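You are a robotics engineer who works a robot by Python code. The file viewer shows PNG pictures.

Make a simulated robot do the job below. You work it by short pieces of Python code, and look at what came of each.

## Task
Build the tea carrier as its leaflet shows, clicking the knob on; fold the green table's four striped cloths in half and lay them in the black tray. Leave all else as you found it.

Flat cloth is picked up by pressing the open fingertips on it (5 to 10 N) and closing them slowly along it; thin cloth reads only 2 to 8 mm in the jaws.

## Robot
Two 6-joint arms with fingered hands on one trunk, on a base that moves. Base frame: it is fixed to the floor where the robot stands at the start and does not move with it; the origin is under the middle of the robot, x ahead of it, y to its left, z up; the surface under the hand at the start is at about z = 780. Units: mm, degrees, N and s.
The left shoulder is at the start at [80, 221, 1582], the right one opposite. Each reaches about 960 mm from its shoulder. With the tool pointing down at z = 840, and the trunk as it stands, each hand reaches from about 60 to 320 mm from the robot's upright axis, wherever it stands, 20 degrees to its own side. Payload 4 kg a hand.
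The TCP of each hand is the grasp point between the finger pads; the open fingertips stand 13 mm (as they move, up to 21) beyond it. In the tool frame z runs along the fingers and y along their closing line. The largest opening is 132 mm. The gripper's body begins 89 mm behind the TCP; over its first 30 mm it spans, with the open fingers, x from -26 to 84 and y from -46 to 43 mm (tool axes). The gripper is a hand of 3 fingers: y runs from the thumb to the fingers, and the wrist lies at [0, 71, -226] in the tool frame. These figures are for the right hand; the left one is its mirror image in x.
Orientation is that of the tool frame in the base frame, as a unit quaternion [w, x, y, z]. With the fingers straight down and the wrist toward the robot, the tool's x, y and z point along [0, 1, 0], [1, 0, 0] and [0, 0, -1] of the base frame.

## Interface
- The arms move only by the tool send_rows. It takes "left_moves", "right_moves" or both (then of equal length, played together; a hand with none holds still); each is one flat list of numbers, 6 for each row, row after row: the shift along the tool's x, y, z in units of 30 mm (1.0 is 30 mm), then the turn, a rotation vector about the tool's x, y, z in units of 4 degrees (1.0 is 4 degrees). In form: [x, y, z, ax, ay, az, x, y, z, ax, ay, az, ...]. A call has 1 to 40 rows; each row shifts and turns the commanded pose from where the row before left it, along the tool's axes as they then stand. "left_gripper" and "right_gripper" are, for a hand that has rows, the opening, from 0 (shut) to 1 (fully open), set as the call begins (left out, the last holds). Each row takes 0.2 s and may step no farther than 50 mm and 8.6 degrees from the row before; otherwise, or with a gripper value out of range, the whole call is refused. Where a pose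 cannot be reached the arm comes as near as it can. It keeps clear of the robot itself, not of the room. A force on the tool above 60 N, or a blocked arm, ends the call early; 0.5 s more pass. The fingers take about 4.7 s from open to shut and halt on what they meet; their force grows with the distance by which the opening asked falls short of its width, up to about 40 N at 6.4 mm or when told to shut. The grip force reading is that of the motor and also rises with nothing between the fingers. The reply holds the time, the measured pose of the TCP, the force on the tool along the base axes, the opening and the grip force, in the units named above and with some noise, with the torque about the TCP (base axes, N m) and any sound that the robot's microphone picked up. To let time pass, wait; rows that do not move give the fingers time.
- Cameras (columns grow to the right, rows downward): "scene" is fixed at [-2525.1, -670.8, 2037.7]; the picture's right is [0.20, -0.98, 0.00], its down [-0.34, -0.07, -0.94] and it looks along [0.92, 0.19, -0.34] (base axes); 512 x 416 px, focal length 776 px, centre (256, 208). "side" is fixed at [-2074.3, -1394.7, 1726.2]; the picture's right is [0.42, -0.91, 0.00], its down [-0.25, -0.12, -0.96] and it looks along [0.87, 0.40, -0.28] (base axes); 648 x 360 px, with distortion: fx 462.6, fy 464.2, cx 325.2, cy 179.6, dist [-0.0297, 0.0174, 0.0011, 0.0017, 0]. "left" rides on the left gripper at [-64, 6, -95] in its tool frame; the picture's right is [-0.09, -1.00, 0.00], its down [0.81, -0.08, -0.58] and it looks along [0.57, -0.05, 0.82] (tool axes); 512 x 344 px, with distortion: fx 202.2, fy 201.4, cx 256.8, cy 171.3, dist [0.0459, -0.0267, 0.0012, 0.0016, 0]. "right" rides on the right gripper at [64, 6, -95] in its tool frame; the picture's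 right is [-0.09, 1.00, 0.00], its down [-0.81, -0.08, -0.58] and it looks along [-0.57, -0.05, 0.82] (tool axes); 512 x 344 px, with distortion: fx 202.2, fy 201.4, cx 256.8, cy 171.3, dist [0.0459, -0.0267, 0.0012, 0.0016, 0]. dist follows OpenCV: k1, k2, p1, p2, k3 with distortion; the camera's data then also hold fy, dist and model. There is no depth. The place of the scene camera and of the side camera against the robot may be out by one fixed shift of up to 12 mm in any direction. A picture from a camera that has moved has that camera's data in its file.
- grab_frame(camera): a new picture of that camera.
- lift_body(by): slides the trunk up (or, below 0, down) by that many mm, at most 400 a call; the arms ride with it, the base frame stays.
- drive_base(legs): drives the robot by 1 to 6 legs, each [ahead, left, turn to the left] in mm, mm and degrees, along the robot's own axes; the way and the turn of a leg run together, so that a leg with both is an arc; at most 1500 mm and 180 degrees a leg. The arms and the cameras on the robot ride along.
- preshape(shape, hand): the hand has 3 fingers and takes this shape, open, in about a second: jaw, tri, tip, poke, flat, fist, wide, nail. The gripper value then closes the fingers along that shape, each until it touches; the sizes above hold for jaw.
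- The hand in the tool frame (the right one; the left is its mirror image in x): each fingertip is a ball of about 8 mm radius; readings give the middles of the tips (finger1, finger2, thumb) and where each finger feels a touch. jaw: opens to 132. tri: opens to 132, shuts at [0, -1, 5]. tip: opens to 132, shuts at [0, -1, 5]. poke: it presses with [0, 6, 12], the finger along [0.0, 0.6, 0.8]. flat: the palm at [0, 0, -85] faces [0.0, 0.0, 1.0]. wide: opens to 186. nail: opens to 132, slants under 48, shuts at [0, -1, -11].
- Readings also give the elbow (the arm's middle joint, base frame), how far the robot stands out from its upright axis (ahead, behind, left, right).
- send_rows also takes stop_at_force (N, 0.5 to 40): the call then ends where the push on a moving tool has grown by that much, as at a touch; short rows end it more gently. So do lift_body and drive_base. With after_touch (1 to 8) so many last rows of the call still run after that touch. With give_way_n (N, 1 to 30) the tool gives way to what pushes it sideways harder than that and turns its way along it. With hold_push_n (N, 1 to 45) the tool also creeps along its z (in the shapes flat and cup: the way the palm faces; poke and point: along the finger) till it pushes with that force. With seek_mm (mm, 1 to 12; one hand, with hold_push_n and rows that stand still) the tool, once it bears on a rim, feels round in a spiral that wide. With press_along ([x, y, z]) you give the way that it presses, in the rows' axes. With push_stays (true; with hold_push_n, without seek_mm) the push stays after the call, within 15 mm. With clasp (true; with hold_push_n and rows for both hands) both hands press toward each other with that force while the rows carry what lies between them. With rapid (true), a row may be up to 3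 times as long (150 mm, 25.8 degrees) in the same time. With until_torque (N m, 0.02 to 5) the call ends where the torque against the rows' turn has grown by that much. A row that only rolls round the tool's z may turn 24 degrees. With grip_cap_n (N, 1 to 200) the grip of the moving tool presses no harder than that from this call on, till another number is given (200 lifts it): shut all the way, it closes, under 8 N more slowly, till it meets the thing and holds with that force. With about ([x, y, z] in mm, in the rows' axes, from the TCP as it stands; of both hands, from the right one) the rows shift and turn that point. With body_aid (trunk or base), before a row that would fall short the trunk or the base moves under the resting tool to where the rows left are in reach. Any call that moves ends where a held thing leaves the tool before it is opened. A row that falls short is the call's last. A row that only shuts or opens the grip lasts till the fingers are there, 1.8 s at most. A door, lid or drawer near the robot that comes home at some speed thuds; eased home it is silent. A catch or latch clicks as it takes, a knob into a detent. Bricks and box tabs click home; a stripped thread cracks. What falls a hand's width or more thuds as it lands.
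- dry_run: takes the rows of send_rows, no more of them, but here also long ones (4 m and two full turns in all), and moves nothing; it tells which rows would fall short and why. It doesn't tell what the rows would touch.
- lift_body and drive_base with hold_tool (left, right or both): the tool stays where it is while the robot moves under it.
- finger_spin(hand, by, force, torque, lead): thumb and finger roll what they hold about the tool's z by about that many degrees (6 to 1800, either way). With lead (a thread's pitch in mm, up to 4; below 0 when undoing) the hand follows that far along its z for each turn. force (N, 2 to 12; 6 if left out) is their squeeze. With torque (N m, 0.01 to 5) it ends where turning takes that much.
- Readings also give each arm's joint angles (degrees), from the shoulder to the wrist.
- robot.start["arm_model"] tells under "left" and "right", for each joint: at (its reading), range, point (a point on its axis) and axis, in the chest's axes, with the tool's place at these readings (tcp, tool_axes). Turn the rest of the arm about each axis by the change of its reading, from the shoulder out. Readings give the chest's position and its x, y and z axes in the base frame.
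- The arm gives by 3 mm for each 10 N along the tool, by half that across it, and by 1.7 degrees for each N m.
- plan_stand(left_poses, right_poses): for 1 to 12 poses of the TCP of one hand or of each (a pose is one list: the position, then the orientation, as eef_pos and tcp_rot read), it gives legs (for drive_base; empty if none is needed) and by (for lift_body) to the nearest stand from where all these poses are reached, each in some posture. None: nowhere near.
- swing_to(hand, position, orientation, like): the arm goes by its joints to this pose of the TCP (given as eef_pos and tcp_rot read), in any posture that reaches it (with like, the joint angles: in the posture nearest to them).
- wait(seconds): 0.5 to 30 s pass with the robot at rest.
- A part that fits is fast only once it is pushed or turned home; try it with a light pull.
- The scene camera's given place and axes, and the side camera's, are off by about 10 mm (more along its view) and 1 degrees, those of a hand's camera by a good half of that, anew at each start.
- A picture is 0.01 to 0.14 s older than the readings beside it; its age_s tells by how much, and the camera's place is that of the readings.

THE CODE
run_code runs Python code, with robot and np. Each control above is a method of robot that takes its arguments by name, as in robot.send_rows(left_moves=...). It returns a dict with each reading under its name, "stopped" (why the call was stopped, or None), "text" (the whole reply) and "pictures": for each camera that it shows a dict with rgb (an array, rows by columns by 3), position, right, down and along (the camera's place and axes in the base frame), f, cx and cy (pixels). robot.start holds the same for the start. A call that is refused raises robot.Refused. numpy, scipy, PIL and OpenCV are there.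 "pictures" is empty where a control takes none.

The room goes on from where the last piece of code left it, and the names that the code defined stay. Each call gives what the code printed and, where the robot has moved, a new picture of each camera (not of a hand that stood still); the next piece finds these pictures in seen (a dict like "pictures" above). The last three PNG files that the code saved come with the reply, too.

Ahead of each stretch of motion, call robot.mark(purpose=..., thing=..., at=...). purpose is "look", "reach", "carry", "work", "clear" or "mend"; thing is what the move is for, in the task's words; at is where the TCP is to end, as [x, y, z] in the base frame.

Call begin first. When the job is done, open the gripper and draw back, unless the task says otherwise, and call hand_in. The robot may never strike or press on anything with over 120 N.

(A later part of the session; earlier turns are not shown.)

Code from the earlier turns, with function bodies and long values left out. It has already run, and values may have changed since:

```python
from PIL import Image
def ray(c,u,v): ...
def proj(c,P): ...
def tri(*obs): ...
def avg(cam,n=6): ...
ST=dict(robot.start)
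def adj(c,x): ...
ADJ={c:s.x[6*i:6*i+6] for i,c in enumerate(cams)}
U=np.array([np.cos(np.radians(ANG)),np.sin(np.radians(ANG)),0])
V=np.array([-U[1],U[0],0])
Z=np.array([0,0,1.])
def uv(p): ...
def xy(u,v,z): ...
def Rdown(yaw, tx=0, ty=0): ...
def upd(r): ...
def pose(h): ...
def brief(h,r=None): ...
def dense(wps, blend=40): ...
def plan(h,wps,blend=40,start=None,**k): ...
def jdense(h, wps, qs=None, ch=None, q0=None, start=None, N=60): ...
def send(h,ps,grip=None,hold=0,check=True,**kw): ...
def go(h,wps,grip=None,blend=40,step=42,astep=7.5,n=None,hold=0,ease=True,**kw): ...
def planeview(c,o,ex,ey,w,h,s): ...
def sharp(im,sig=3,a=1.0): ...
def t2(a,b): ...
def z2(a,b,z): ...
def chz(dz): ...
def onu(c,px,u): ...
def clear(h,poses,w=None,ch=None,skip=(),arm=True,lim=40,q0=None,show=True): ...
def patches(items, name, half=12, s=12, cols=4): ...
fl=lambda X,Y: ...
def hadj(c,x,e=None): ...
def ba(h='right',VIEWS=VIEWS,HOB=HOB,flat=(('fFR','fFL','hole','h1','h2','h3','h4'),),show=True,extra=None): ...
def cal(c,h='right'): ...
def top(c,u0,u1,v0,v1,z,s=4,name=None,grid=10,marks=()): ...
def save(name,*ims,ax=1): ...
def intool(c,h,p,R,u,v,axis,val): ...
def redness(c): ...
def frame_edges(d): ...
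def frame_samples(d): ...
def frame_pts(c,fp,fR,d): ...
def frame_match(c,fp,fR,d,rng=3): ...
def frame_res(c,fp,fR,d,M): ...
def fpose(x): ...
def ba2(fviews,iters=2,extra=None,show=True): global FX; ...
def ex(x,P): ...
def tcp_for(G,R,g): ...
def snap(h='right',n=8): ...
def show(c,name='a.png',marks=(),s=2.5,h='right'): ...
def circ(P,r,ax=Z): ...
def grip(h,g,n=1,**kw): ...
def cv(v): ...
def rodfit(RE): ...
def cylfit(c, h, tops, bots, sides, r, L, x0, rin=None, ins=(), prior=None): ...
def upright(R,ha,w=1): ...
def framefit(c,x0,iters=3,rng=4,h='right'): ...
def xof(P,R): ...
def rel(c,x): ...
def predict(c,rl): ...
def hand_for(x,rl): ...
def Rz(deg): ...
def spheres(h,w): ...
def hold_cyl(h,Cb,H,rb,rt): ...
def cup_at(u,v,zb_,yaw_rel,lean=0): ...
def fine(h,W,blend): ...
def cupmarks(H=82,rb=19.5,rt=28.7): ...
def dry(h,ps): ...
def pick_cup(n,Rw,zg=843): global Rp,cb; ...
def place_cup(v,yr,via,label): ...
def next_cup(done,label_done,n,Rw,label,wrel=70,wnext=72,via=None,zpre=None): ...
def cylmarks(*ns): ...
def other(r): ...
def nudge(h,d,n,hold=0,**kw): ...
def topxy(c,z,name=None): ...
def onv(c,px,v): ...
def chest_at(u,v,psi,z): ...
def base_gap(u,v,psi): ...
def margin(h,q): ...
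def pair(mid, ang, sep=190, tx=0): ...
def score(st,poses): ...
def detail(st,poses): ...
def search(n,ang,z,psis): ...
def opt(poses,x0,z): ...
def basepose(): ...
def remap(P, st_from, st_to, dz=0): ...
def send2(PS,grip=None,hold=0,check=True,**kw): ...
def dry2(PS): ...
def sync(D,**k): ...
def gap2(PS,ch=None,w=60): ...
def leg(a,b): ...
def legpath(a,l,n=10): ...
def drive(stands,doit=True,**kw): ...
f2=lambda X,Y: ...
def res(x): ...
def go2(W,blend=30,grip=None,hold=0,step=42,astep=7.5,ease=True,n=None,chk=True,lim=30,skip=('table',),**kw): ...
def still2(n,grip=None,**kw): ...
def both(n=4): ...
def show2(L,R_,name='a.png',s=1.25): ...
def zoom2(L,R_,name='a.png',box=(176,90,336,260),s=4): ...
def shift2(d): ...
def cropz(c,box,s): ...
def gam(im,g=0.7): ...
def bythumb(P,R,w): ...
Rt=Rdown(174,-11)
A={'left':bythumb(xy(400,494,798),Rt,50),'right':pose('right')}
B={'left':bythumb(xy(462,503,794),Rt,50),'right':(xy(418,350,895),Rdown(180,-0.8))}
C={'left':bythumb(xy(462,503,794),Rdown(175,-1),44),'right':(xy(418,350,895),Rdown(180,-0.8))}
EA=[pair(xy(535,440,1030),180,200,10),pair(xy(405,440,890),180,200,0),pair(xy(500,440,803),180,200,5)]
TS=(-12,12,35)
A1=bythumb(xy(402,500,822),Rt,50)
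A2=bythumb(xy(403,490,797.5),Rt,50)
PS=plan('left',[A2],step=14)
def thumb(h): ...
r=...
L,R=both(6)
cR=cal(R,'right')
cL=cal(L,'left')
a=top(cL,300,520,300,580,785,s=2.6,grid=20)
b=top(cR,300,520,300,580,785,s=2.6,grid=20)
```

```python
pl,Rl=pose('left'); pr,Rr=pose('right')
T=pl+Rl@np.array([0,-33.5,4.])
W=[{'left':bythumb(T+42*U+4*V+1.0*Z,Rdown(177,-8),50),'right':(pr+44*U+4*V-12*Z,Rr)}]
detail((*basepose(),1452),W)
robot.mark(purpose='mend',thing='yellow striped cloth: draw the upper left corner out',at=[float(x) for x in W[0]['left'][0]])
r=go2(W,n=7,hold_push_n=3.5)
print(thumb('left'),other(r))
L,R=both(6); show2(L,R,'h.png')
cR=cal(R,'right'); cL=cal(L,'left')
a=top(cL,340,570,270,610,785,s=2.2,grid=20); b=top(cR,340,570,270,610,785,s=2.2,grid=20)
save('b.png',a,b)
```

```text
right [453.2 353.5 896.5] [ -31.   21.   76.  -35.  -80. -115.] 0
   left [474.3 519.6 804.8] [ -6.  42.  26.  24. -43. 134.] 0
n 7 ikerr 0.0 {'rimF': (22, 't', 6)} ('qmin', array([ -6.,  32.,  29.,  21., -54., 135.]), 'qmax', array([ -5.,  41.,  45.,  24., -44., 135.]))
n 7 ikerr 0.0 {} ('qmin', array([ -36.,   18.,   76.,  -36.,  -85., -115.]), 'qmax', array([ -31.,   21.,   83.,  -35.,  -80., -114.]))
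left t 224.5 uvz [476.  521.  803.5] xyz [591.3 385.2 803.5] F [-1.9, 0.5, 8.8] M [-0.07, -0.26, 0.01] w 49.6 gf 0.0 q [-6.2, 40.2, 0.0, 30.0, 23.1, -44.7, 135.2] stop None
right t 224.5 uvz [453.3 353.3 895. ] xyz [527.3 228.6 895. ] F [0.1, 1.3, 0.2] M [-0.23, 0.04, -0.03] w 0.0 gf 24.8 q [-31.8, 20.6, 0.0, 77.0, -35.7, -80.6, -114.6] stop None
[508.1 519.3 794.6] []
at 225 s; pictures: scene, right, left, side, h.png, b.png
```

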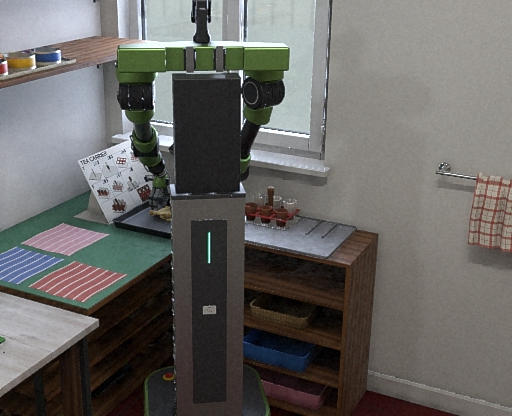

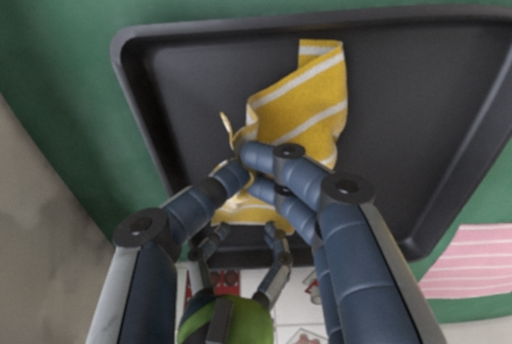

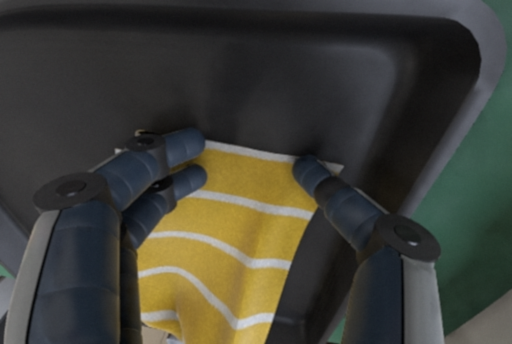

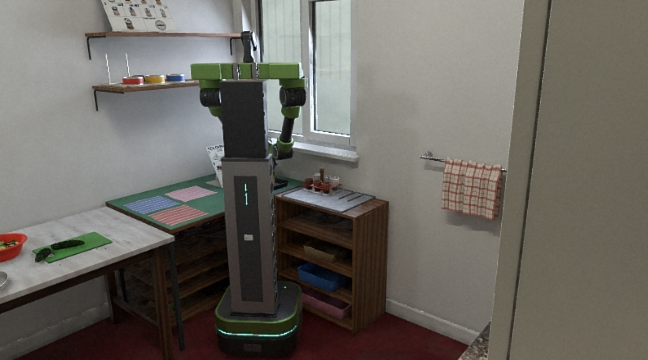

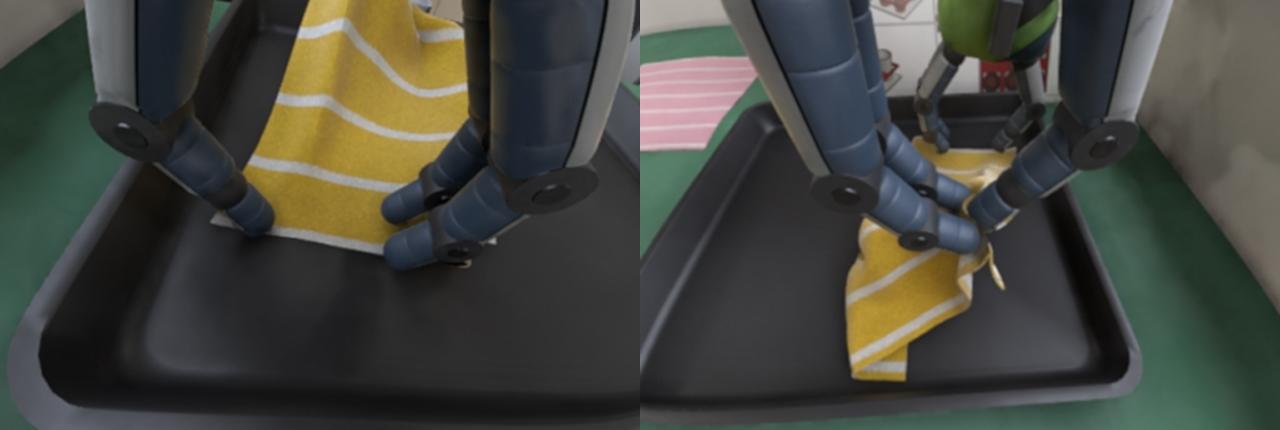

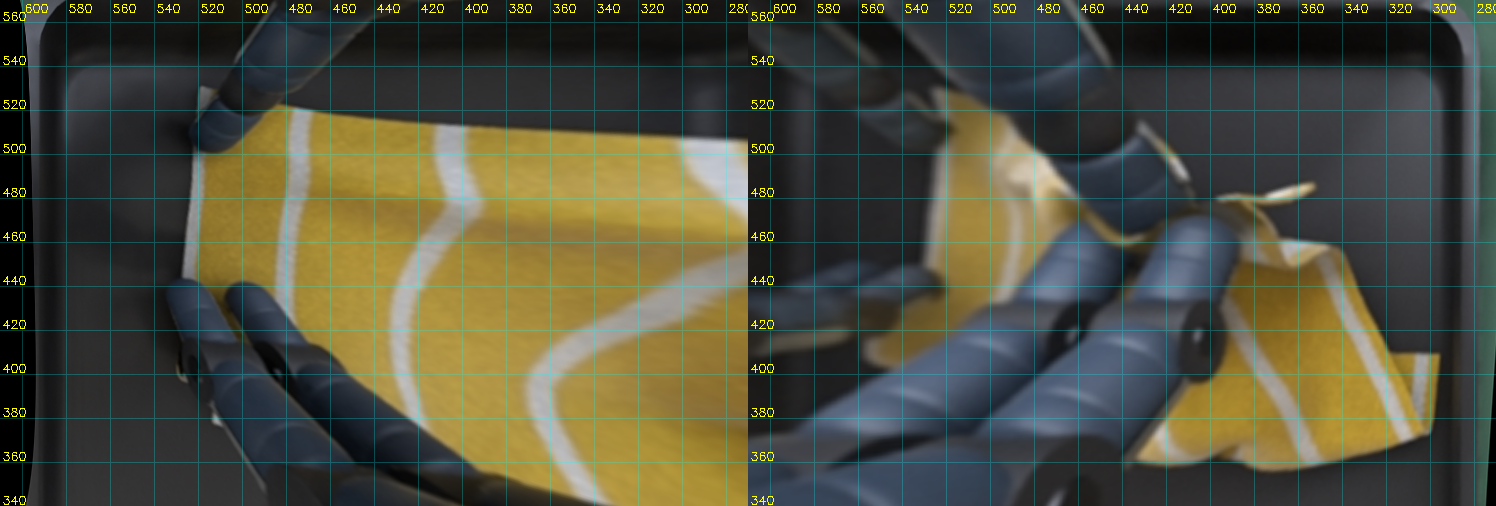

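```python
pl,Rl=pose('left'); pr,Rr=pose('right')
Rm=Rdown(178,-0.8)
W=[{'left':(pl+7*Z,Rl),'right':(pr-12*Z,Rr)},{'left':(xy(485,496,806),Rm),'right':(pr-20*Z,Rr)},{'left':(xy(486,495,801),Rm),'right':(pr-20*Z,Rr)}]
D={h:dense([pose(h)]+[w[h] for w in W],5) for h in('left','right')}; PS=sync(D,step=9,astep=4); print('gap',gap2(PS,w=44))
robot.mark(purpose='mend',thing='yellow striped cloth: pinch the upper left corner',at=[float(x) for x in W[-1]['left'][0]])
r=go2(W,blend=5,step=9,astep=4)
r=upd(robot.send_rows(left_moves=[0.]*30,left_gripper=44/132,hold_push_n=7)); brief('left'); print(thumb('left'))
L,R=both(6); show2(L,R,'h.png')
```

```text
gap 35
n 6 ikerr 0.0 {'rimF': (15, 't', 5)} ('qmin', array([ -8.,  33.,  29.,  23., -46., 135.]), 'qmax', array([ -6.,  41.,  42.,  27., -42., 136.]))
n 6 ikerr 0.0 {} ('qmin', array([ -32.,   21.,   73.,  -36.,  -80., -115.]), 'qmax', array([ -32.,   21.,   76.,  -36.,  -77., -113.]))
left t 226.4 uvz [484.4 493.9 799.4] xyz [592.6 356.9 799.4] F [0.2, 0.1, 4.8] M [0.07, -0.01, 0.04] w 50.3 gf 0.1 q [-7.7, 31.5, 0.0, 43.8, 26.4, -43.2, 136.2] stop None
right t 226.4 uvz [453.2 352.9 875. ] xyz [527.1 228.2 875. ] F [0.5, 0.9, 0.5] M [-0.14, 0.11, 0.0] w 0.0 gf 25.3 q [-31.9, 20.5, 0.0, 73.9, -36.1, -78.0, -112.7] stop None
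left t 228.4 uvz [484.7 494.6 797.8] xyz [593.1 357.5 797.8] F [0.0, -0.2, 7.1] M [-0.04, 0.06, 0.01] w 19.0 gf 0.9 q [-7.6, 31.8, 0.0, 42.8, 26.8, -42.6, 135.7] stop None
[498.2 494.2 795.5]
at 228 s; pictures: scene, right, left, side, h.png
```

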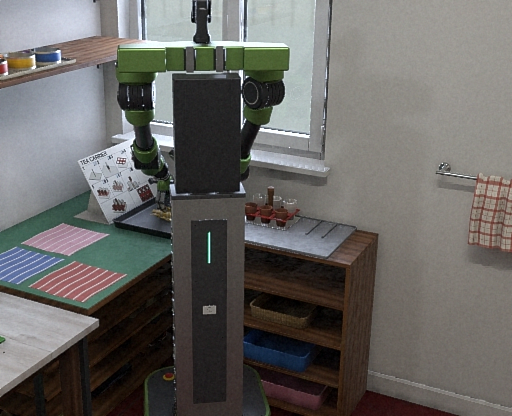

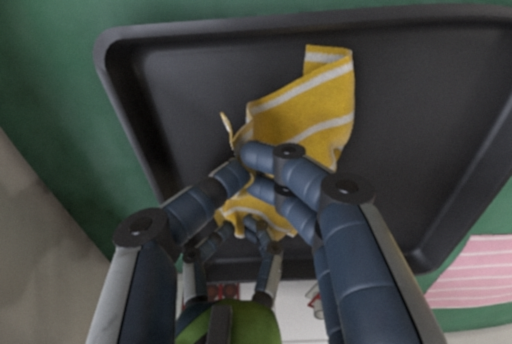

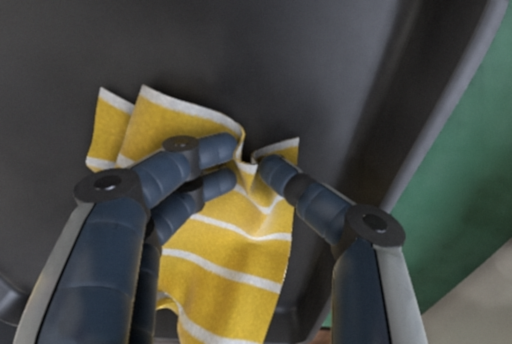

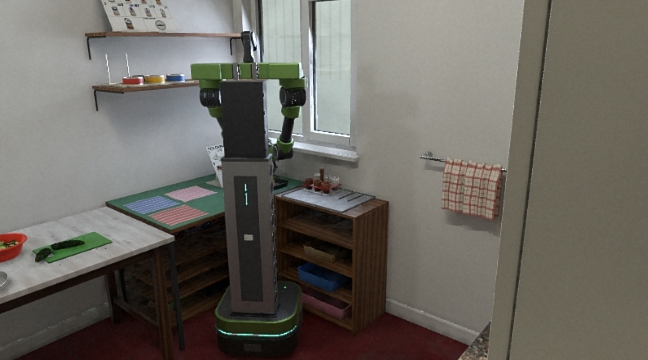

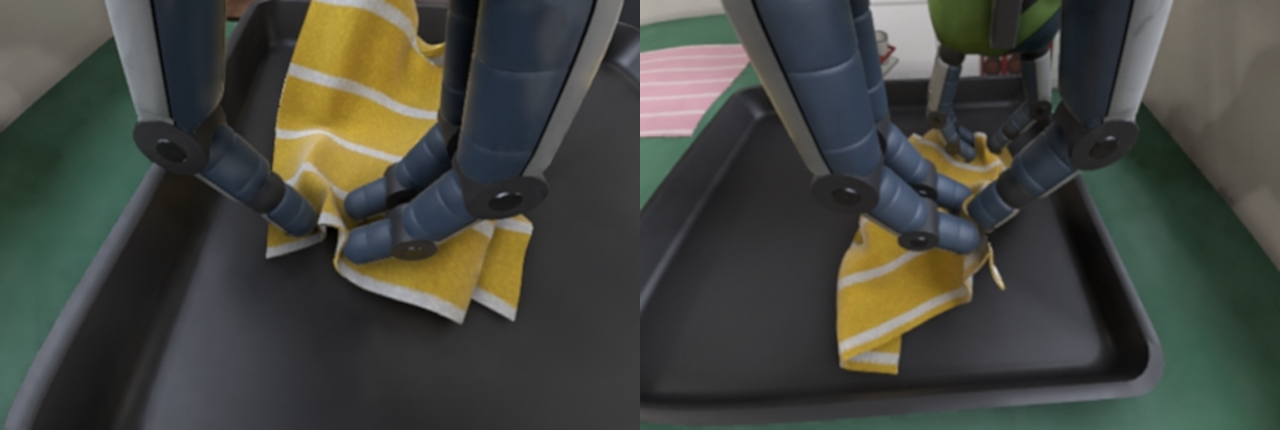

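```python
r=upd(robot.send_rows(left_moves=[0.]*30,left_gripper=0,hold_push_n=7,grip_cap_n=25)); brief('left'); print(r['stopped'])
if ST['left_gripper_force']<15:
    r=upd(robot.send_rows(left_moves=[0.]*24,left_gripper=0,hold_push_n=7,grip_cap_n=25)); brief('left'); print(r['stopped'])
L,R=both(6); show2(L,R,'h.png')
```

```text
left t 230.1 uvz [483.9 494.4 796.1] xyz [592.3 357.5 796.1] F [-1.6, 0.7, 8.1] M [-0.03, 0.1, 0.01] w 10.2 gf 24.9 q [-7.6, 32.1, 0.0, 42.1, 26.8, -42.4, 135.6] stop None
None
at 230 s; pictures: scene, left, side, h.png
```

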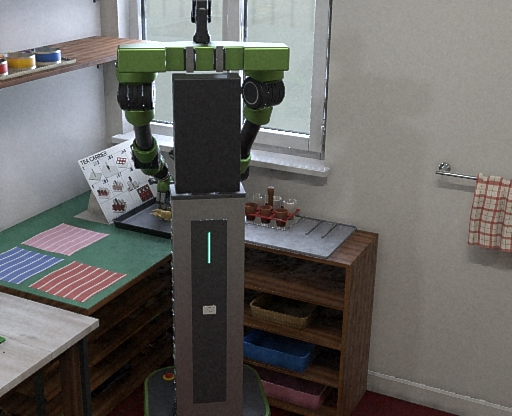

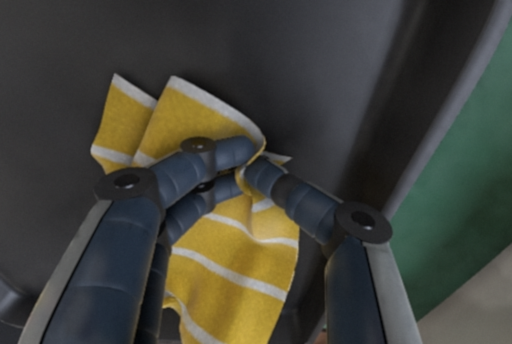

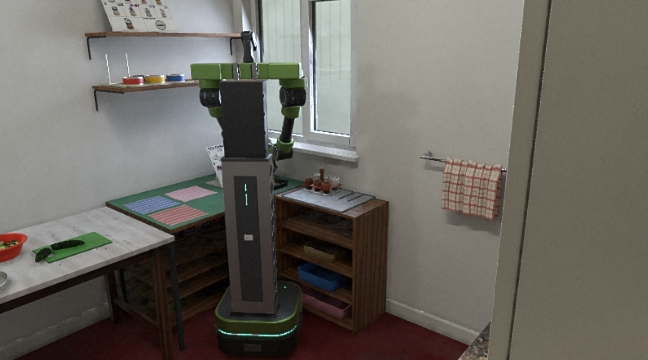

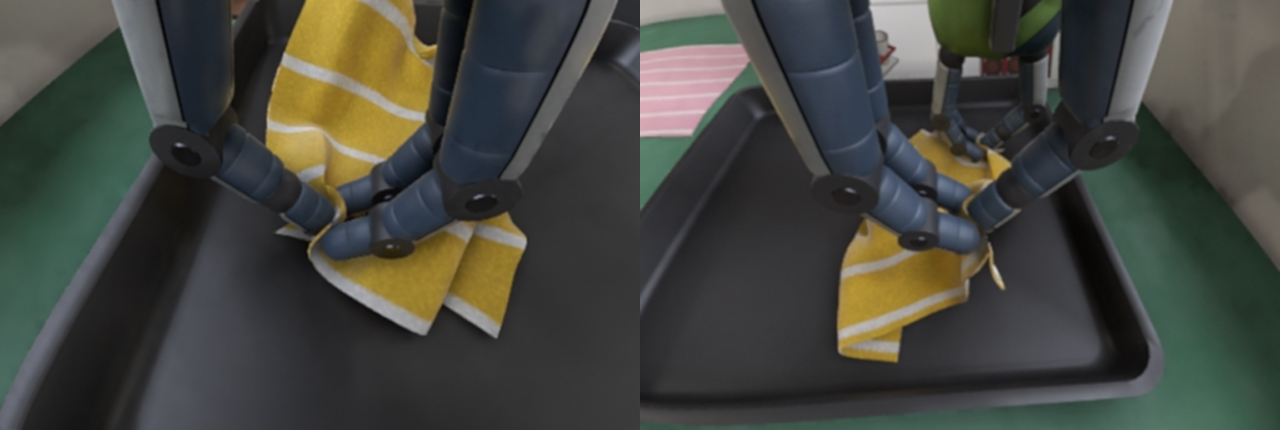

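```python
pl,Rl=pose('left'); pr,Rr=pose('right')
W=[{'left':(pl+40*Z+6*V,Rl),'right':(pr+12*U-4*V+15*Z,Rr)},pair(xy(495,435,930),180,182,4),pair(xy(528,440,1045),180,188,10)]
D={h:dense([pose(h)]+[w[h] for w in W],30) for h in('left','right')}; PS=sync(D,step=26); print('gap',gap2(PS,w=10),'sep',[round(np.linalg.norm(a[0]-b[0])) for a,b in zip(PS['left'],PS['right'])])
robot.mark(purpose='mend',thing='yellow striped cloth: lift it open to fold it anew',at=[float(x) for x in W[-1]['right'][0]])
r=go2(W,blend=30,step=26)
print(other(r))
L,R=both(6); show2(L,R,'h.png')
S=avg('scene',8); Image.fromarray(cropz(S,(115,150,185,240),9)).save('b.png')
```

```text
gap 41 sep [165, 166, 169, 173, 178, 182, 184, 185, 186, 187, 188, 188]
n 12 ikerr 0.0 {'rimF': (30, 't', 0)} ('qmin', array([ -8.,  29.,  44.,  24., -68., 137.]), 'qmax', array([ -4.,  34.,  78.,  26., -44., 149.]))
n 12 ikerr 0.0 {} ('qmin', array([ -31.,   21.,   74.,  -43.,  -89., -127.]), 'qmax', array([ -28.,   26.,   91.,  -36.,  -78., -114.]))
left t 233.0 uvz [ 526.4  534.1 1040.6] xyz [ 643.4  385.3 1040.6] F [0.0, -0.8, -0.6] M [0.12, -0.03, 0.04] w 9.9 gf 25.4 q [-4.1, 32.9, 0.0, 79.4, 25.0, -68.6, 149.4] stop None
right t 233.0 uvz [ 528.4  346.4 1044.8] xyz [ 598.3  203.1 1044.8] F [-0.1, 1.4, -0.5] M [-0.21, 0.0, -0.08] w 0.0 gf 25.0 q [-28.3, 26.0, 0.0, 91.5, -43.3, -89.3, -127.5] stop None
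[]
at 235 s; pictures: scene, right, left, side, h.png, b.png
```

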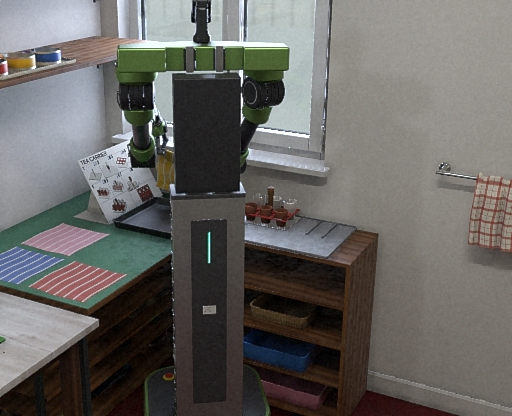

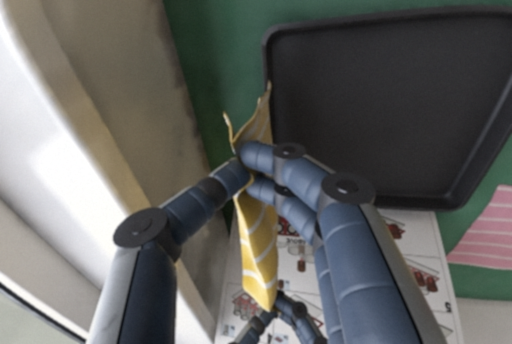

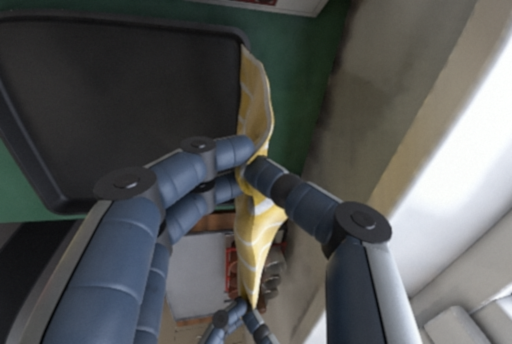

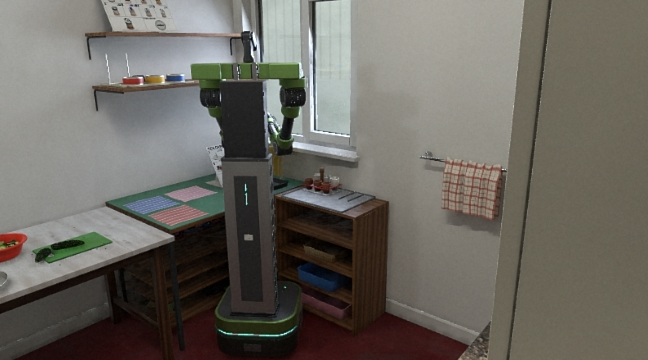

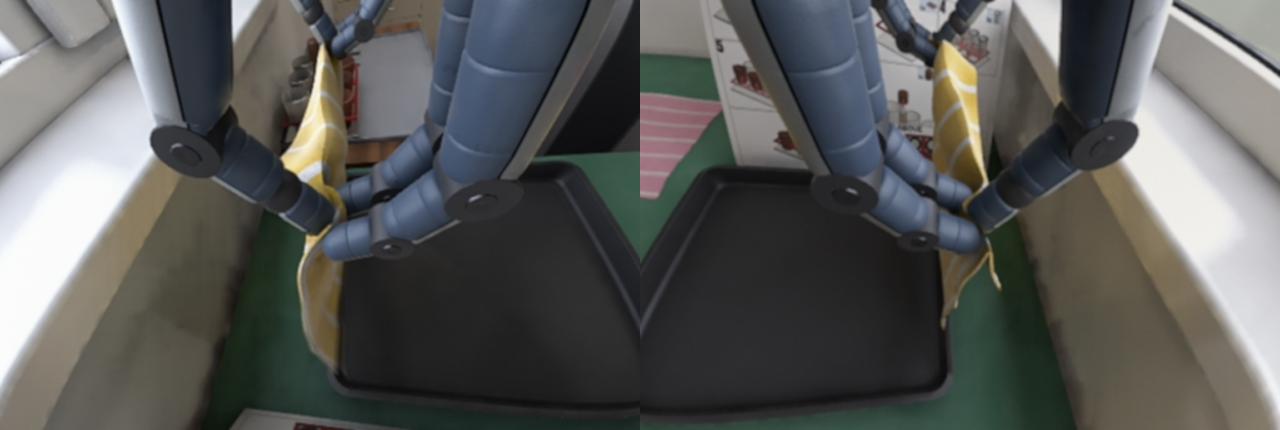

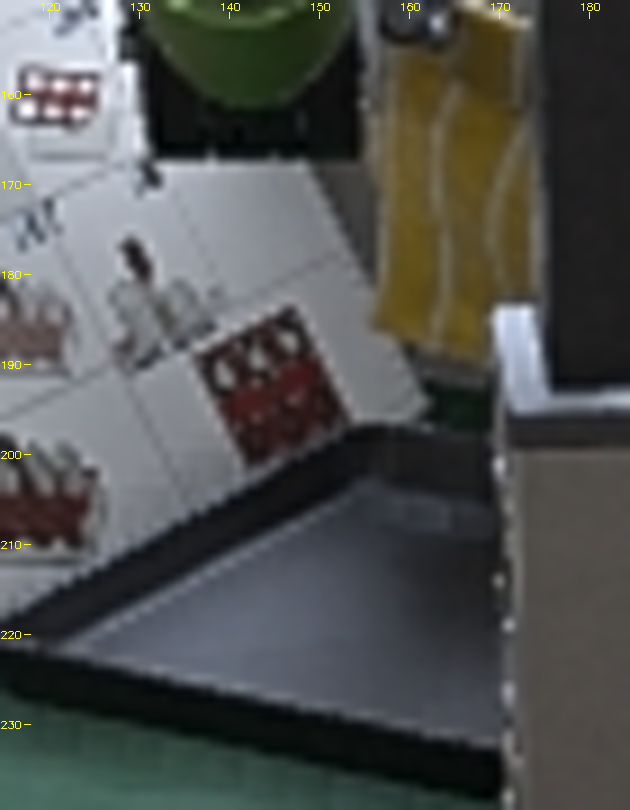

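```python
L,R=both(10); S=avg('scene',16); Sd=avg('side',16)
Image.fromarray(gam(np.hstack([cropz(L,(215,35,305,325),3.5),cropz(R,(205,35,295,325),3.5)]))).save('a.png')
Image.fromarray(gam(np.hstack([cropz(S,(145,135,185,200),12),cropz(Sd,(255,130,295,195),12)]))).save('b.png')
cR=cal(R,'right'); cL=cal(L,'left'); Sc=adj(S,ADJ['scene'])
print(tri((cL,242,44),(Sc,156,185.5)), uv(tri((cL,242,44),(Sc,156,185.5))[0]))
for px in[(156,185.5),(163,188),(169,189.5),(165,162),(173,163),(166,152),(172,153)]:
    o,r_=ray(Sc,*px); t=(535-o@U)/(r_@U); print(px,uv(o+t*r_))
for c,px in((cL,(242,44)),(cR,(270,82))):
    o,r_=ray(c,*px); print([uv(o+r_*(z-o[2])/r_[2]) for z in(880,860,840,820)])
print(proj(Sc,[pose('left')[0],pose('right')[0]]))
```

```text
(array([669.5, 426.6, 866.5]), [2.6, 2.6]) [541.4 580.6 866.5]
(156, 185.5) [535.  573.3 870. ]
(163, 188) [535.  536.  864.3]
(169, 189.5) [535.  504.1 862.5]
(165, 162) [535.  521.7 990. ]
(173, 163) [535.  479.8 991.7]
(166, 152) [ 535.   515.1 1037.5]
(172, 153) [ 535.   483.9 1037.5]
[array([538.2, 583.5, 880. ]), array([540.6, 582.3, 860. ]), array([543. , 581.1, 840. ]), array([545.4, 579.8, 820. ])]
[array([536.8, 333.6, 880. ]), array([539.5, 337.9, 860. ]), array([542.2, 342.2, 840. ]), array([544.8, 346.5, 820. ])]
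[[161.3 151.3]
 [198.1 156.3]]
at 235 s; pictures: a.png, b.png
```

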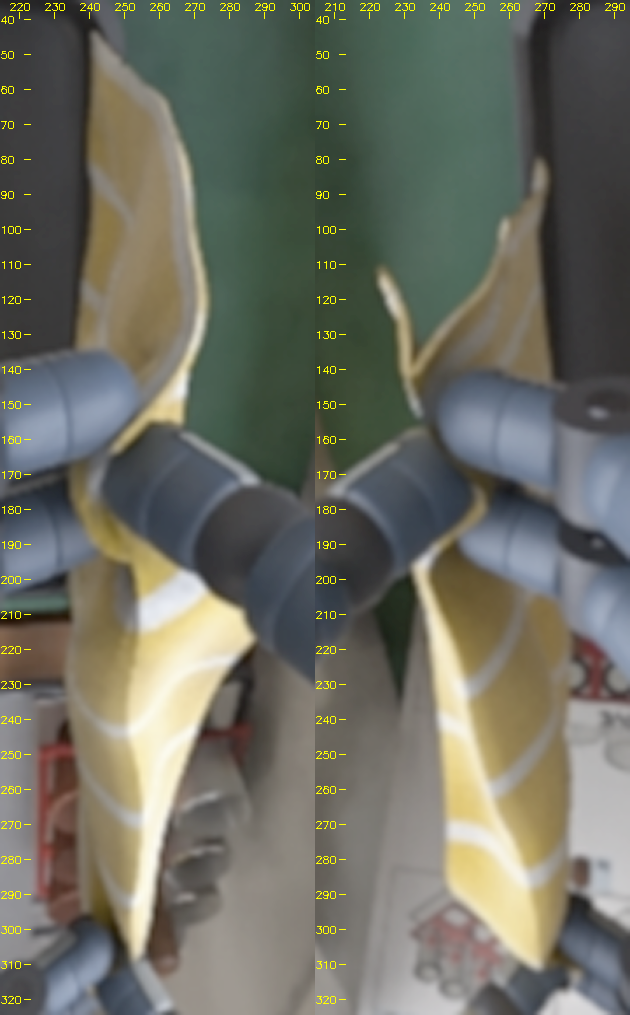

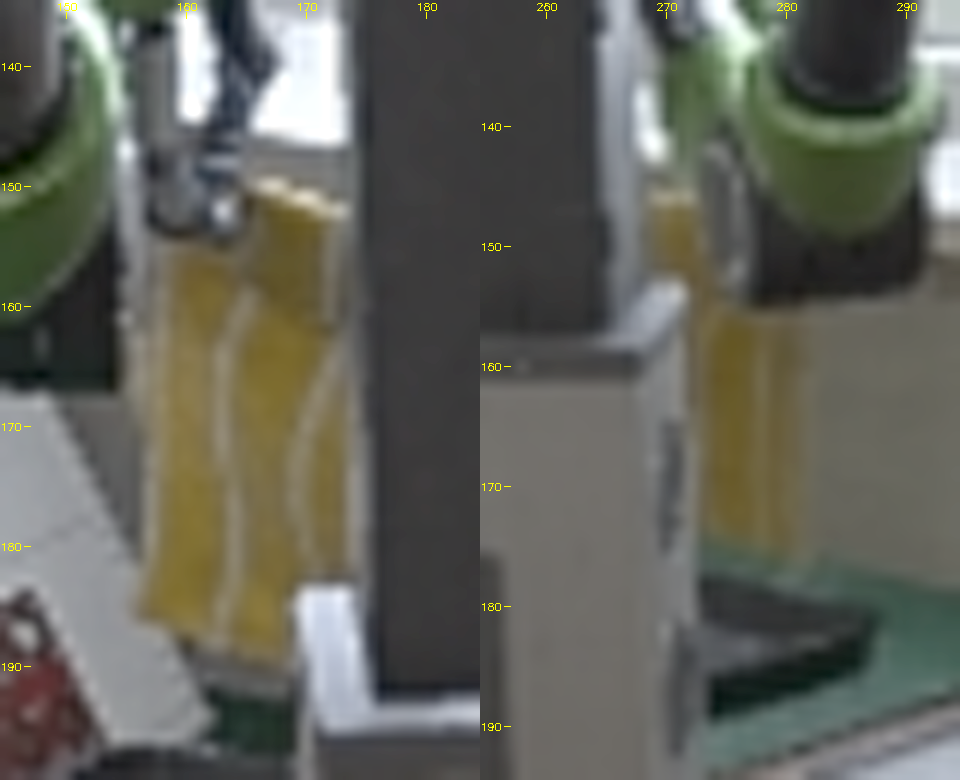

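```python
Sdc=adj(Sd,ADJ['side'])
P,e=tri((cR,270,81),(Sdc,282,177)); print('bottom right',uv(P),e)
print('check side',proj(Sdc,[pose('right')[0],xy(557,280,812),xy(207,280,812)]))
print('check scene',proj(Sc,[xy(557,600,812),xy(207,600,812),xy(542,583,783)]))
for a,b in[((286,216),(242,288)),((283,222),(241,272)),((267,243),(241,242))]:
    P,e=tri((cL,*a),(cR,*b)); print(a,b,uv(P),e)
o,r_=ray(cR,242,288)
print([uv(o+r_*(v-o@V)/(r_@V)) for v in(480,500,520,540,560)])
o,r_=ray(cR,223,111)
print([uv(o+r_*(z-o[2])/r_[2]) for z in(1040,1030,1020,1010)])
print(ST['left_fingertips'],ST['right_fingertips'])
Image.fromarray(gam(np.hstack([cropz(L,(225,120,315,250),6),cropz(R,(215,214,305,344),6)]))).save('a.png')
```

```text
bottom right [544.6 342.7 827.4] [1.2, 1.2]
check side [[278.7 146.8]
 [289.6 180.3]
 [251.8 192.7]]
check scene [[154.  195.2]
 [108.7 219.8]
 [155.6 202.7]]
(286, 216) (242, 288) [ 555.4  495.4 1042.8] [1.3, 1.3]
(283, 222) (241, 272) [ 557.1  480.3 1034.9] [0.2, 0.2]
(267, 243) (241, 242) [ 552.4  442.  1026.1] [1.4, 1.4]
[array([ 552.7,  480. , 1050. ]), array([ 557.7,  500. , 1041.4]), array([ 562.6,  520. , 1032.8]), array([ 567.6,  540. , 1024.2]), array([ 572.6,  560. , 1015.6])]
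[array([ 540.3,  311.4, 1040. ]), array([ 544.2,  314.8, 1030. ]), array([ 548.1,  318.2, 1020. ]), array([ 552. ,  321.6, 1010. ])]
[[-12.1, 6.0, 1.8], [12.6, 7.6, 3.0], [0.6, -4.5, 0.1]] [[11.9, 1.2, 3.6], [-11.6, 1.0, 3.7], [1.0, -10.5, 2.9]]
at 235 s; pictures: a.png
```

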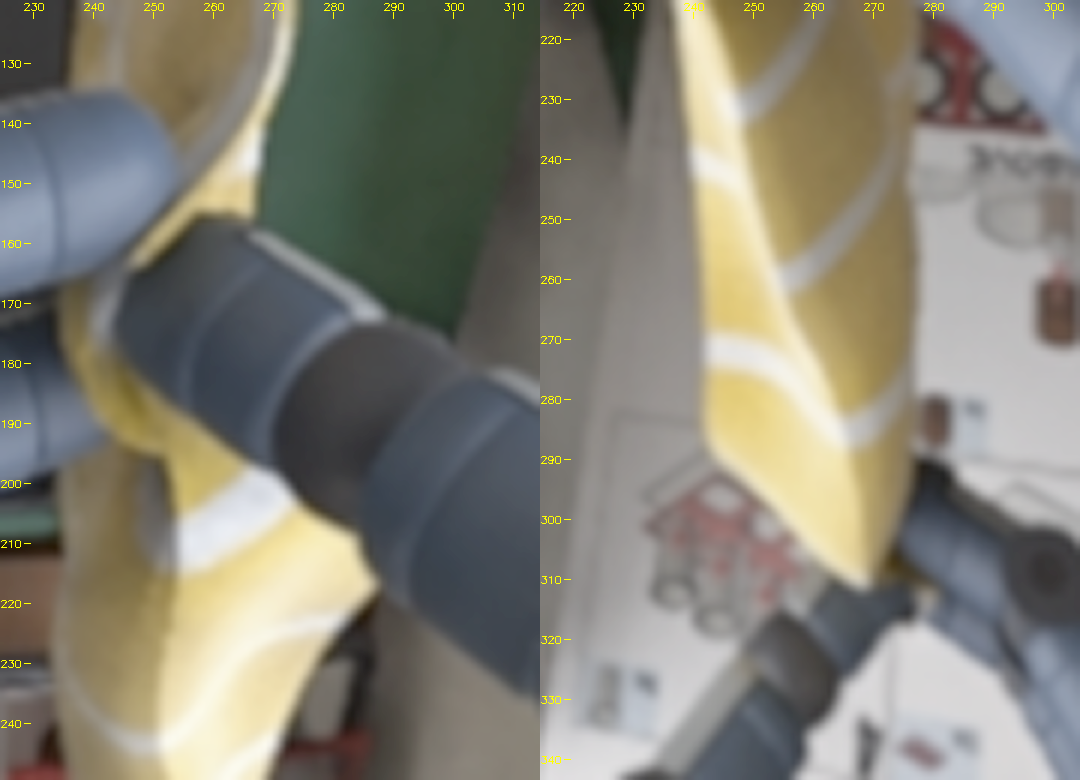

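```python
def pr2(u,v,z,dl=0,du=0,sep=186,tx=0,ang=180):
    W=pair(xy(u,v,z),ang,sep,tx); W['left']=(W['left'][0]+dl*Z+du*U,W['left'][1]); return W
W=[pr2(520,440,1022,-32,0,184,9),pr2(503,440,996,-34,0,184,7),pr2(470,440,972,-34,0,184,4),pr2(440,440,942,-34,0,184,2)]
robot.mark(purpose='work',thing='yellow striped cloth: lay and fold it in the black tray',at=[float(x) for x in W[-1]['right'][0]])
r=go2(W,blend=20,step=17)
print(other(r))
L,R=both(6); show2(L,R,'h.png')
cR=cal(R,'right'); cL=cal(L,'left')
a=top(cL,380,570,270,610,785,s=2.2,grid=20); b=top(cR,380,570,270,610,785,s=2.2,grid=20)
save('b.png',a,b)
```

```text
n 12 ikerr 0.0 {} ('qmin', array([ -4.,  22.,  73.,  24., -67., 142.]), 'qmax', array([ -1.,  33.,  78.,  26., -62., 149.]))
n 12 ikerr 0.0 {} ('qmin', array([ -34.,   19.,   86.,  -43.,  -89., -127.]), 'qmax', array([ -28.,   26.,   90.,  -39.,  -87., -116.]))
left t 238.0 uvz [441.5 532.1 908.5] xyz [560.7 404.6 908.5] F [0.1, -0.1, 0.3] M [0.02, 0.02, 0.01] w 9.9 gf 25.1 q [-1.2, 21.8, 0.0, 77.0, 24.7, -63.8, 142.2] stop None
right t 238.0 uvz [439.3 348.4 942.1] xyz [512.5 227.3 942.1] F [0.2, 0.6, 0.3] M [-0.08, 0.05, -0.01] w 0.0 gf 25.1 q [-34.3, 19.3, 0.0, 86.5, -38.8, -88.5, -115.5] stop None
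[]
at 238 s; pictures: scene, right, left, side, h.png, b.png
```

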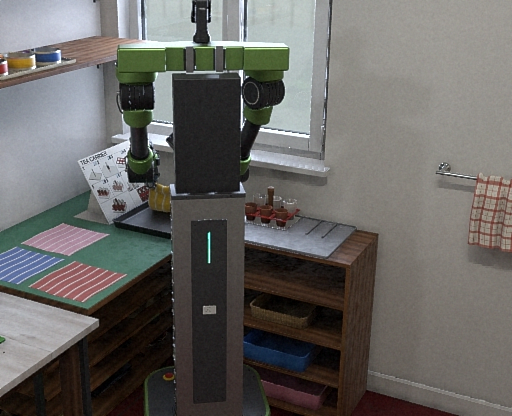

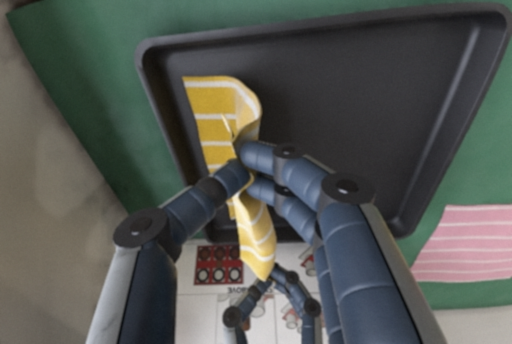

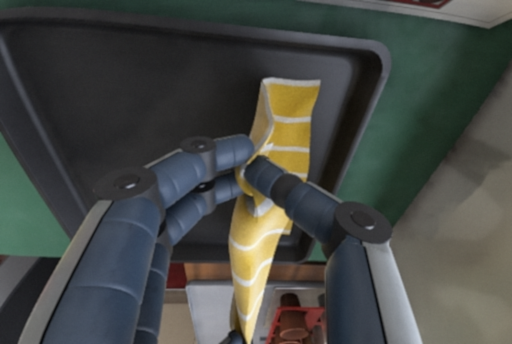

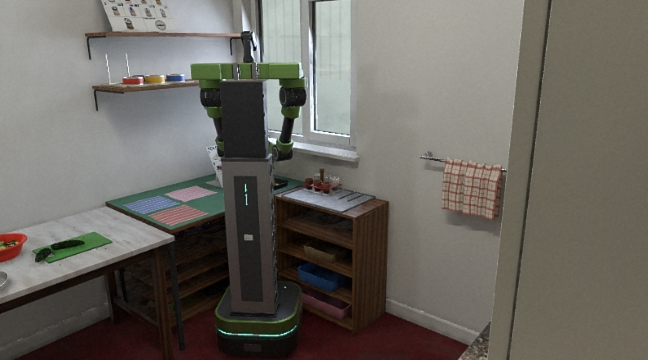

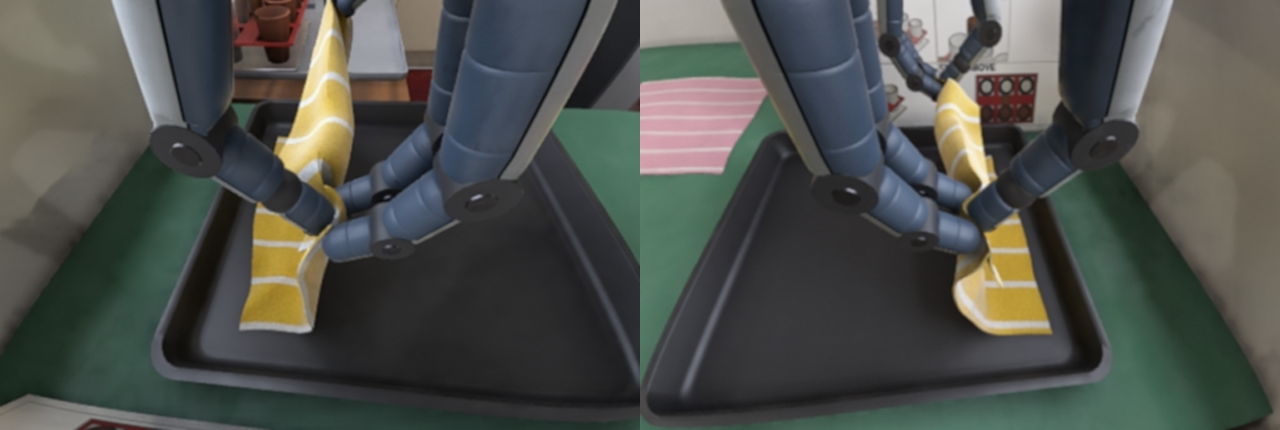

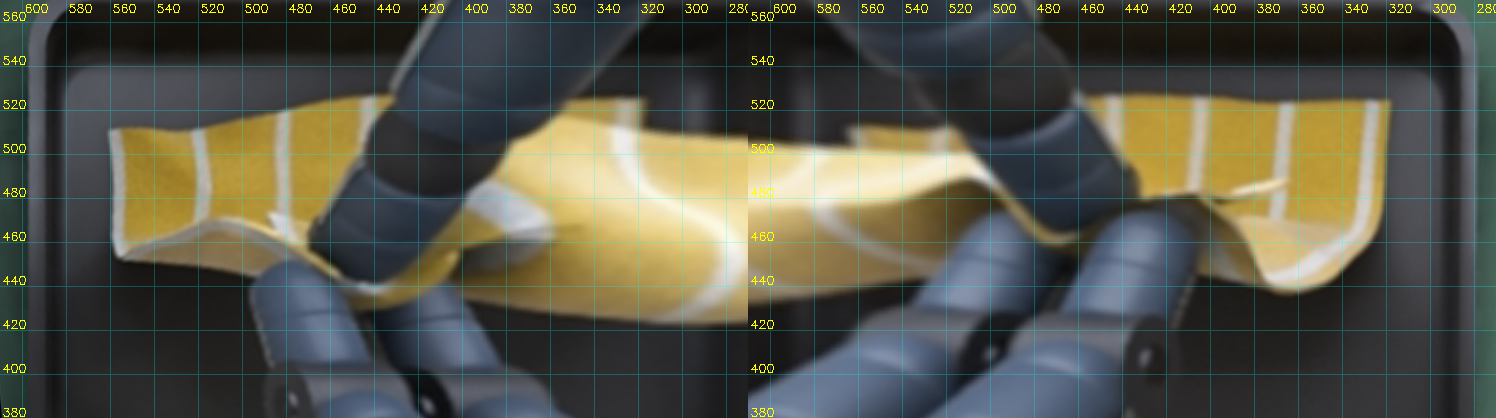

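```python
def two(l,r_,tx=0,ang=180): return {'left':(xy(*l),Rdown(ang,tx)),'right':(xy(*r_),Rdown(ang,tx))}
W=[two((412,533,878),(414,348,910),3),two((428,533,868),(440,348,888),10),two((468,533,850),(486,348,852),20)]
r=go2(W,blend=18,step=16)
print(other(r))
L,R=both(8); show2(L,R,'h.png')
cR=cal(R,'right'); cL=cal(L,'left')
a=top(cL,380,570,270,610,785,s=2.2,grid=20); b=top(cR,380,570,270,610,785,s=2.2,grid=20)
save('b.png',a,b)
Image.fromarray(gam(np.hstack([cropz(L,(190,70,340,344),3.3),cropz(R,(170,70,320,344),3.3)]))).save('a.png')
```

```text
n 10 ikerr 0.0 {} ('qmin', array([ -1.,  17.,  66.,  25., -63., 119.]), 'qmax', array([  1.,  22.,  77.,  50., -42., 142.]))
n 10 ikerr 0.0 {} ('qmin', array([ -37.,   17.,   66.,  -60.,  -88., -115.]), 'qmax', array([-34.,  19.,  86., -39., -71., -95.]))
left t 240.8 uvz [467.4 532.9 849.8] xyz [585.9 398.9 849.8] F [0.0, -0.4, -0.8] M [0.05, -0.09, 0.05] w 9.9 gf 25.1 q [1.3, 17.9, 0.0, 67.3, 49.3, -42.6, 119.0] stop None
right t 240.8 uvz [486.1 348.2 852.3] xyz [557.8 215.4 852.3] F [-0.3, 1.2, 0.6] M [-0.15, 0.07, -0.08] w 0.0 gf 24.9 q [-36.3, 18.8, 0.0, 66.3, -59.9, -71.6, -95.2] stop None
[]
at 241 s; pictures: scene, right, left, side, h.png, b.png, a.png
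```

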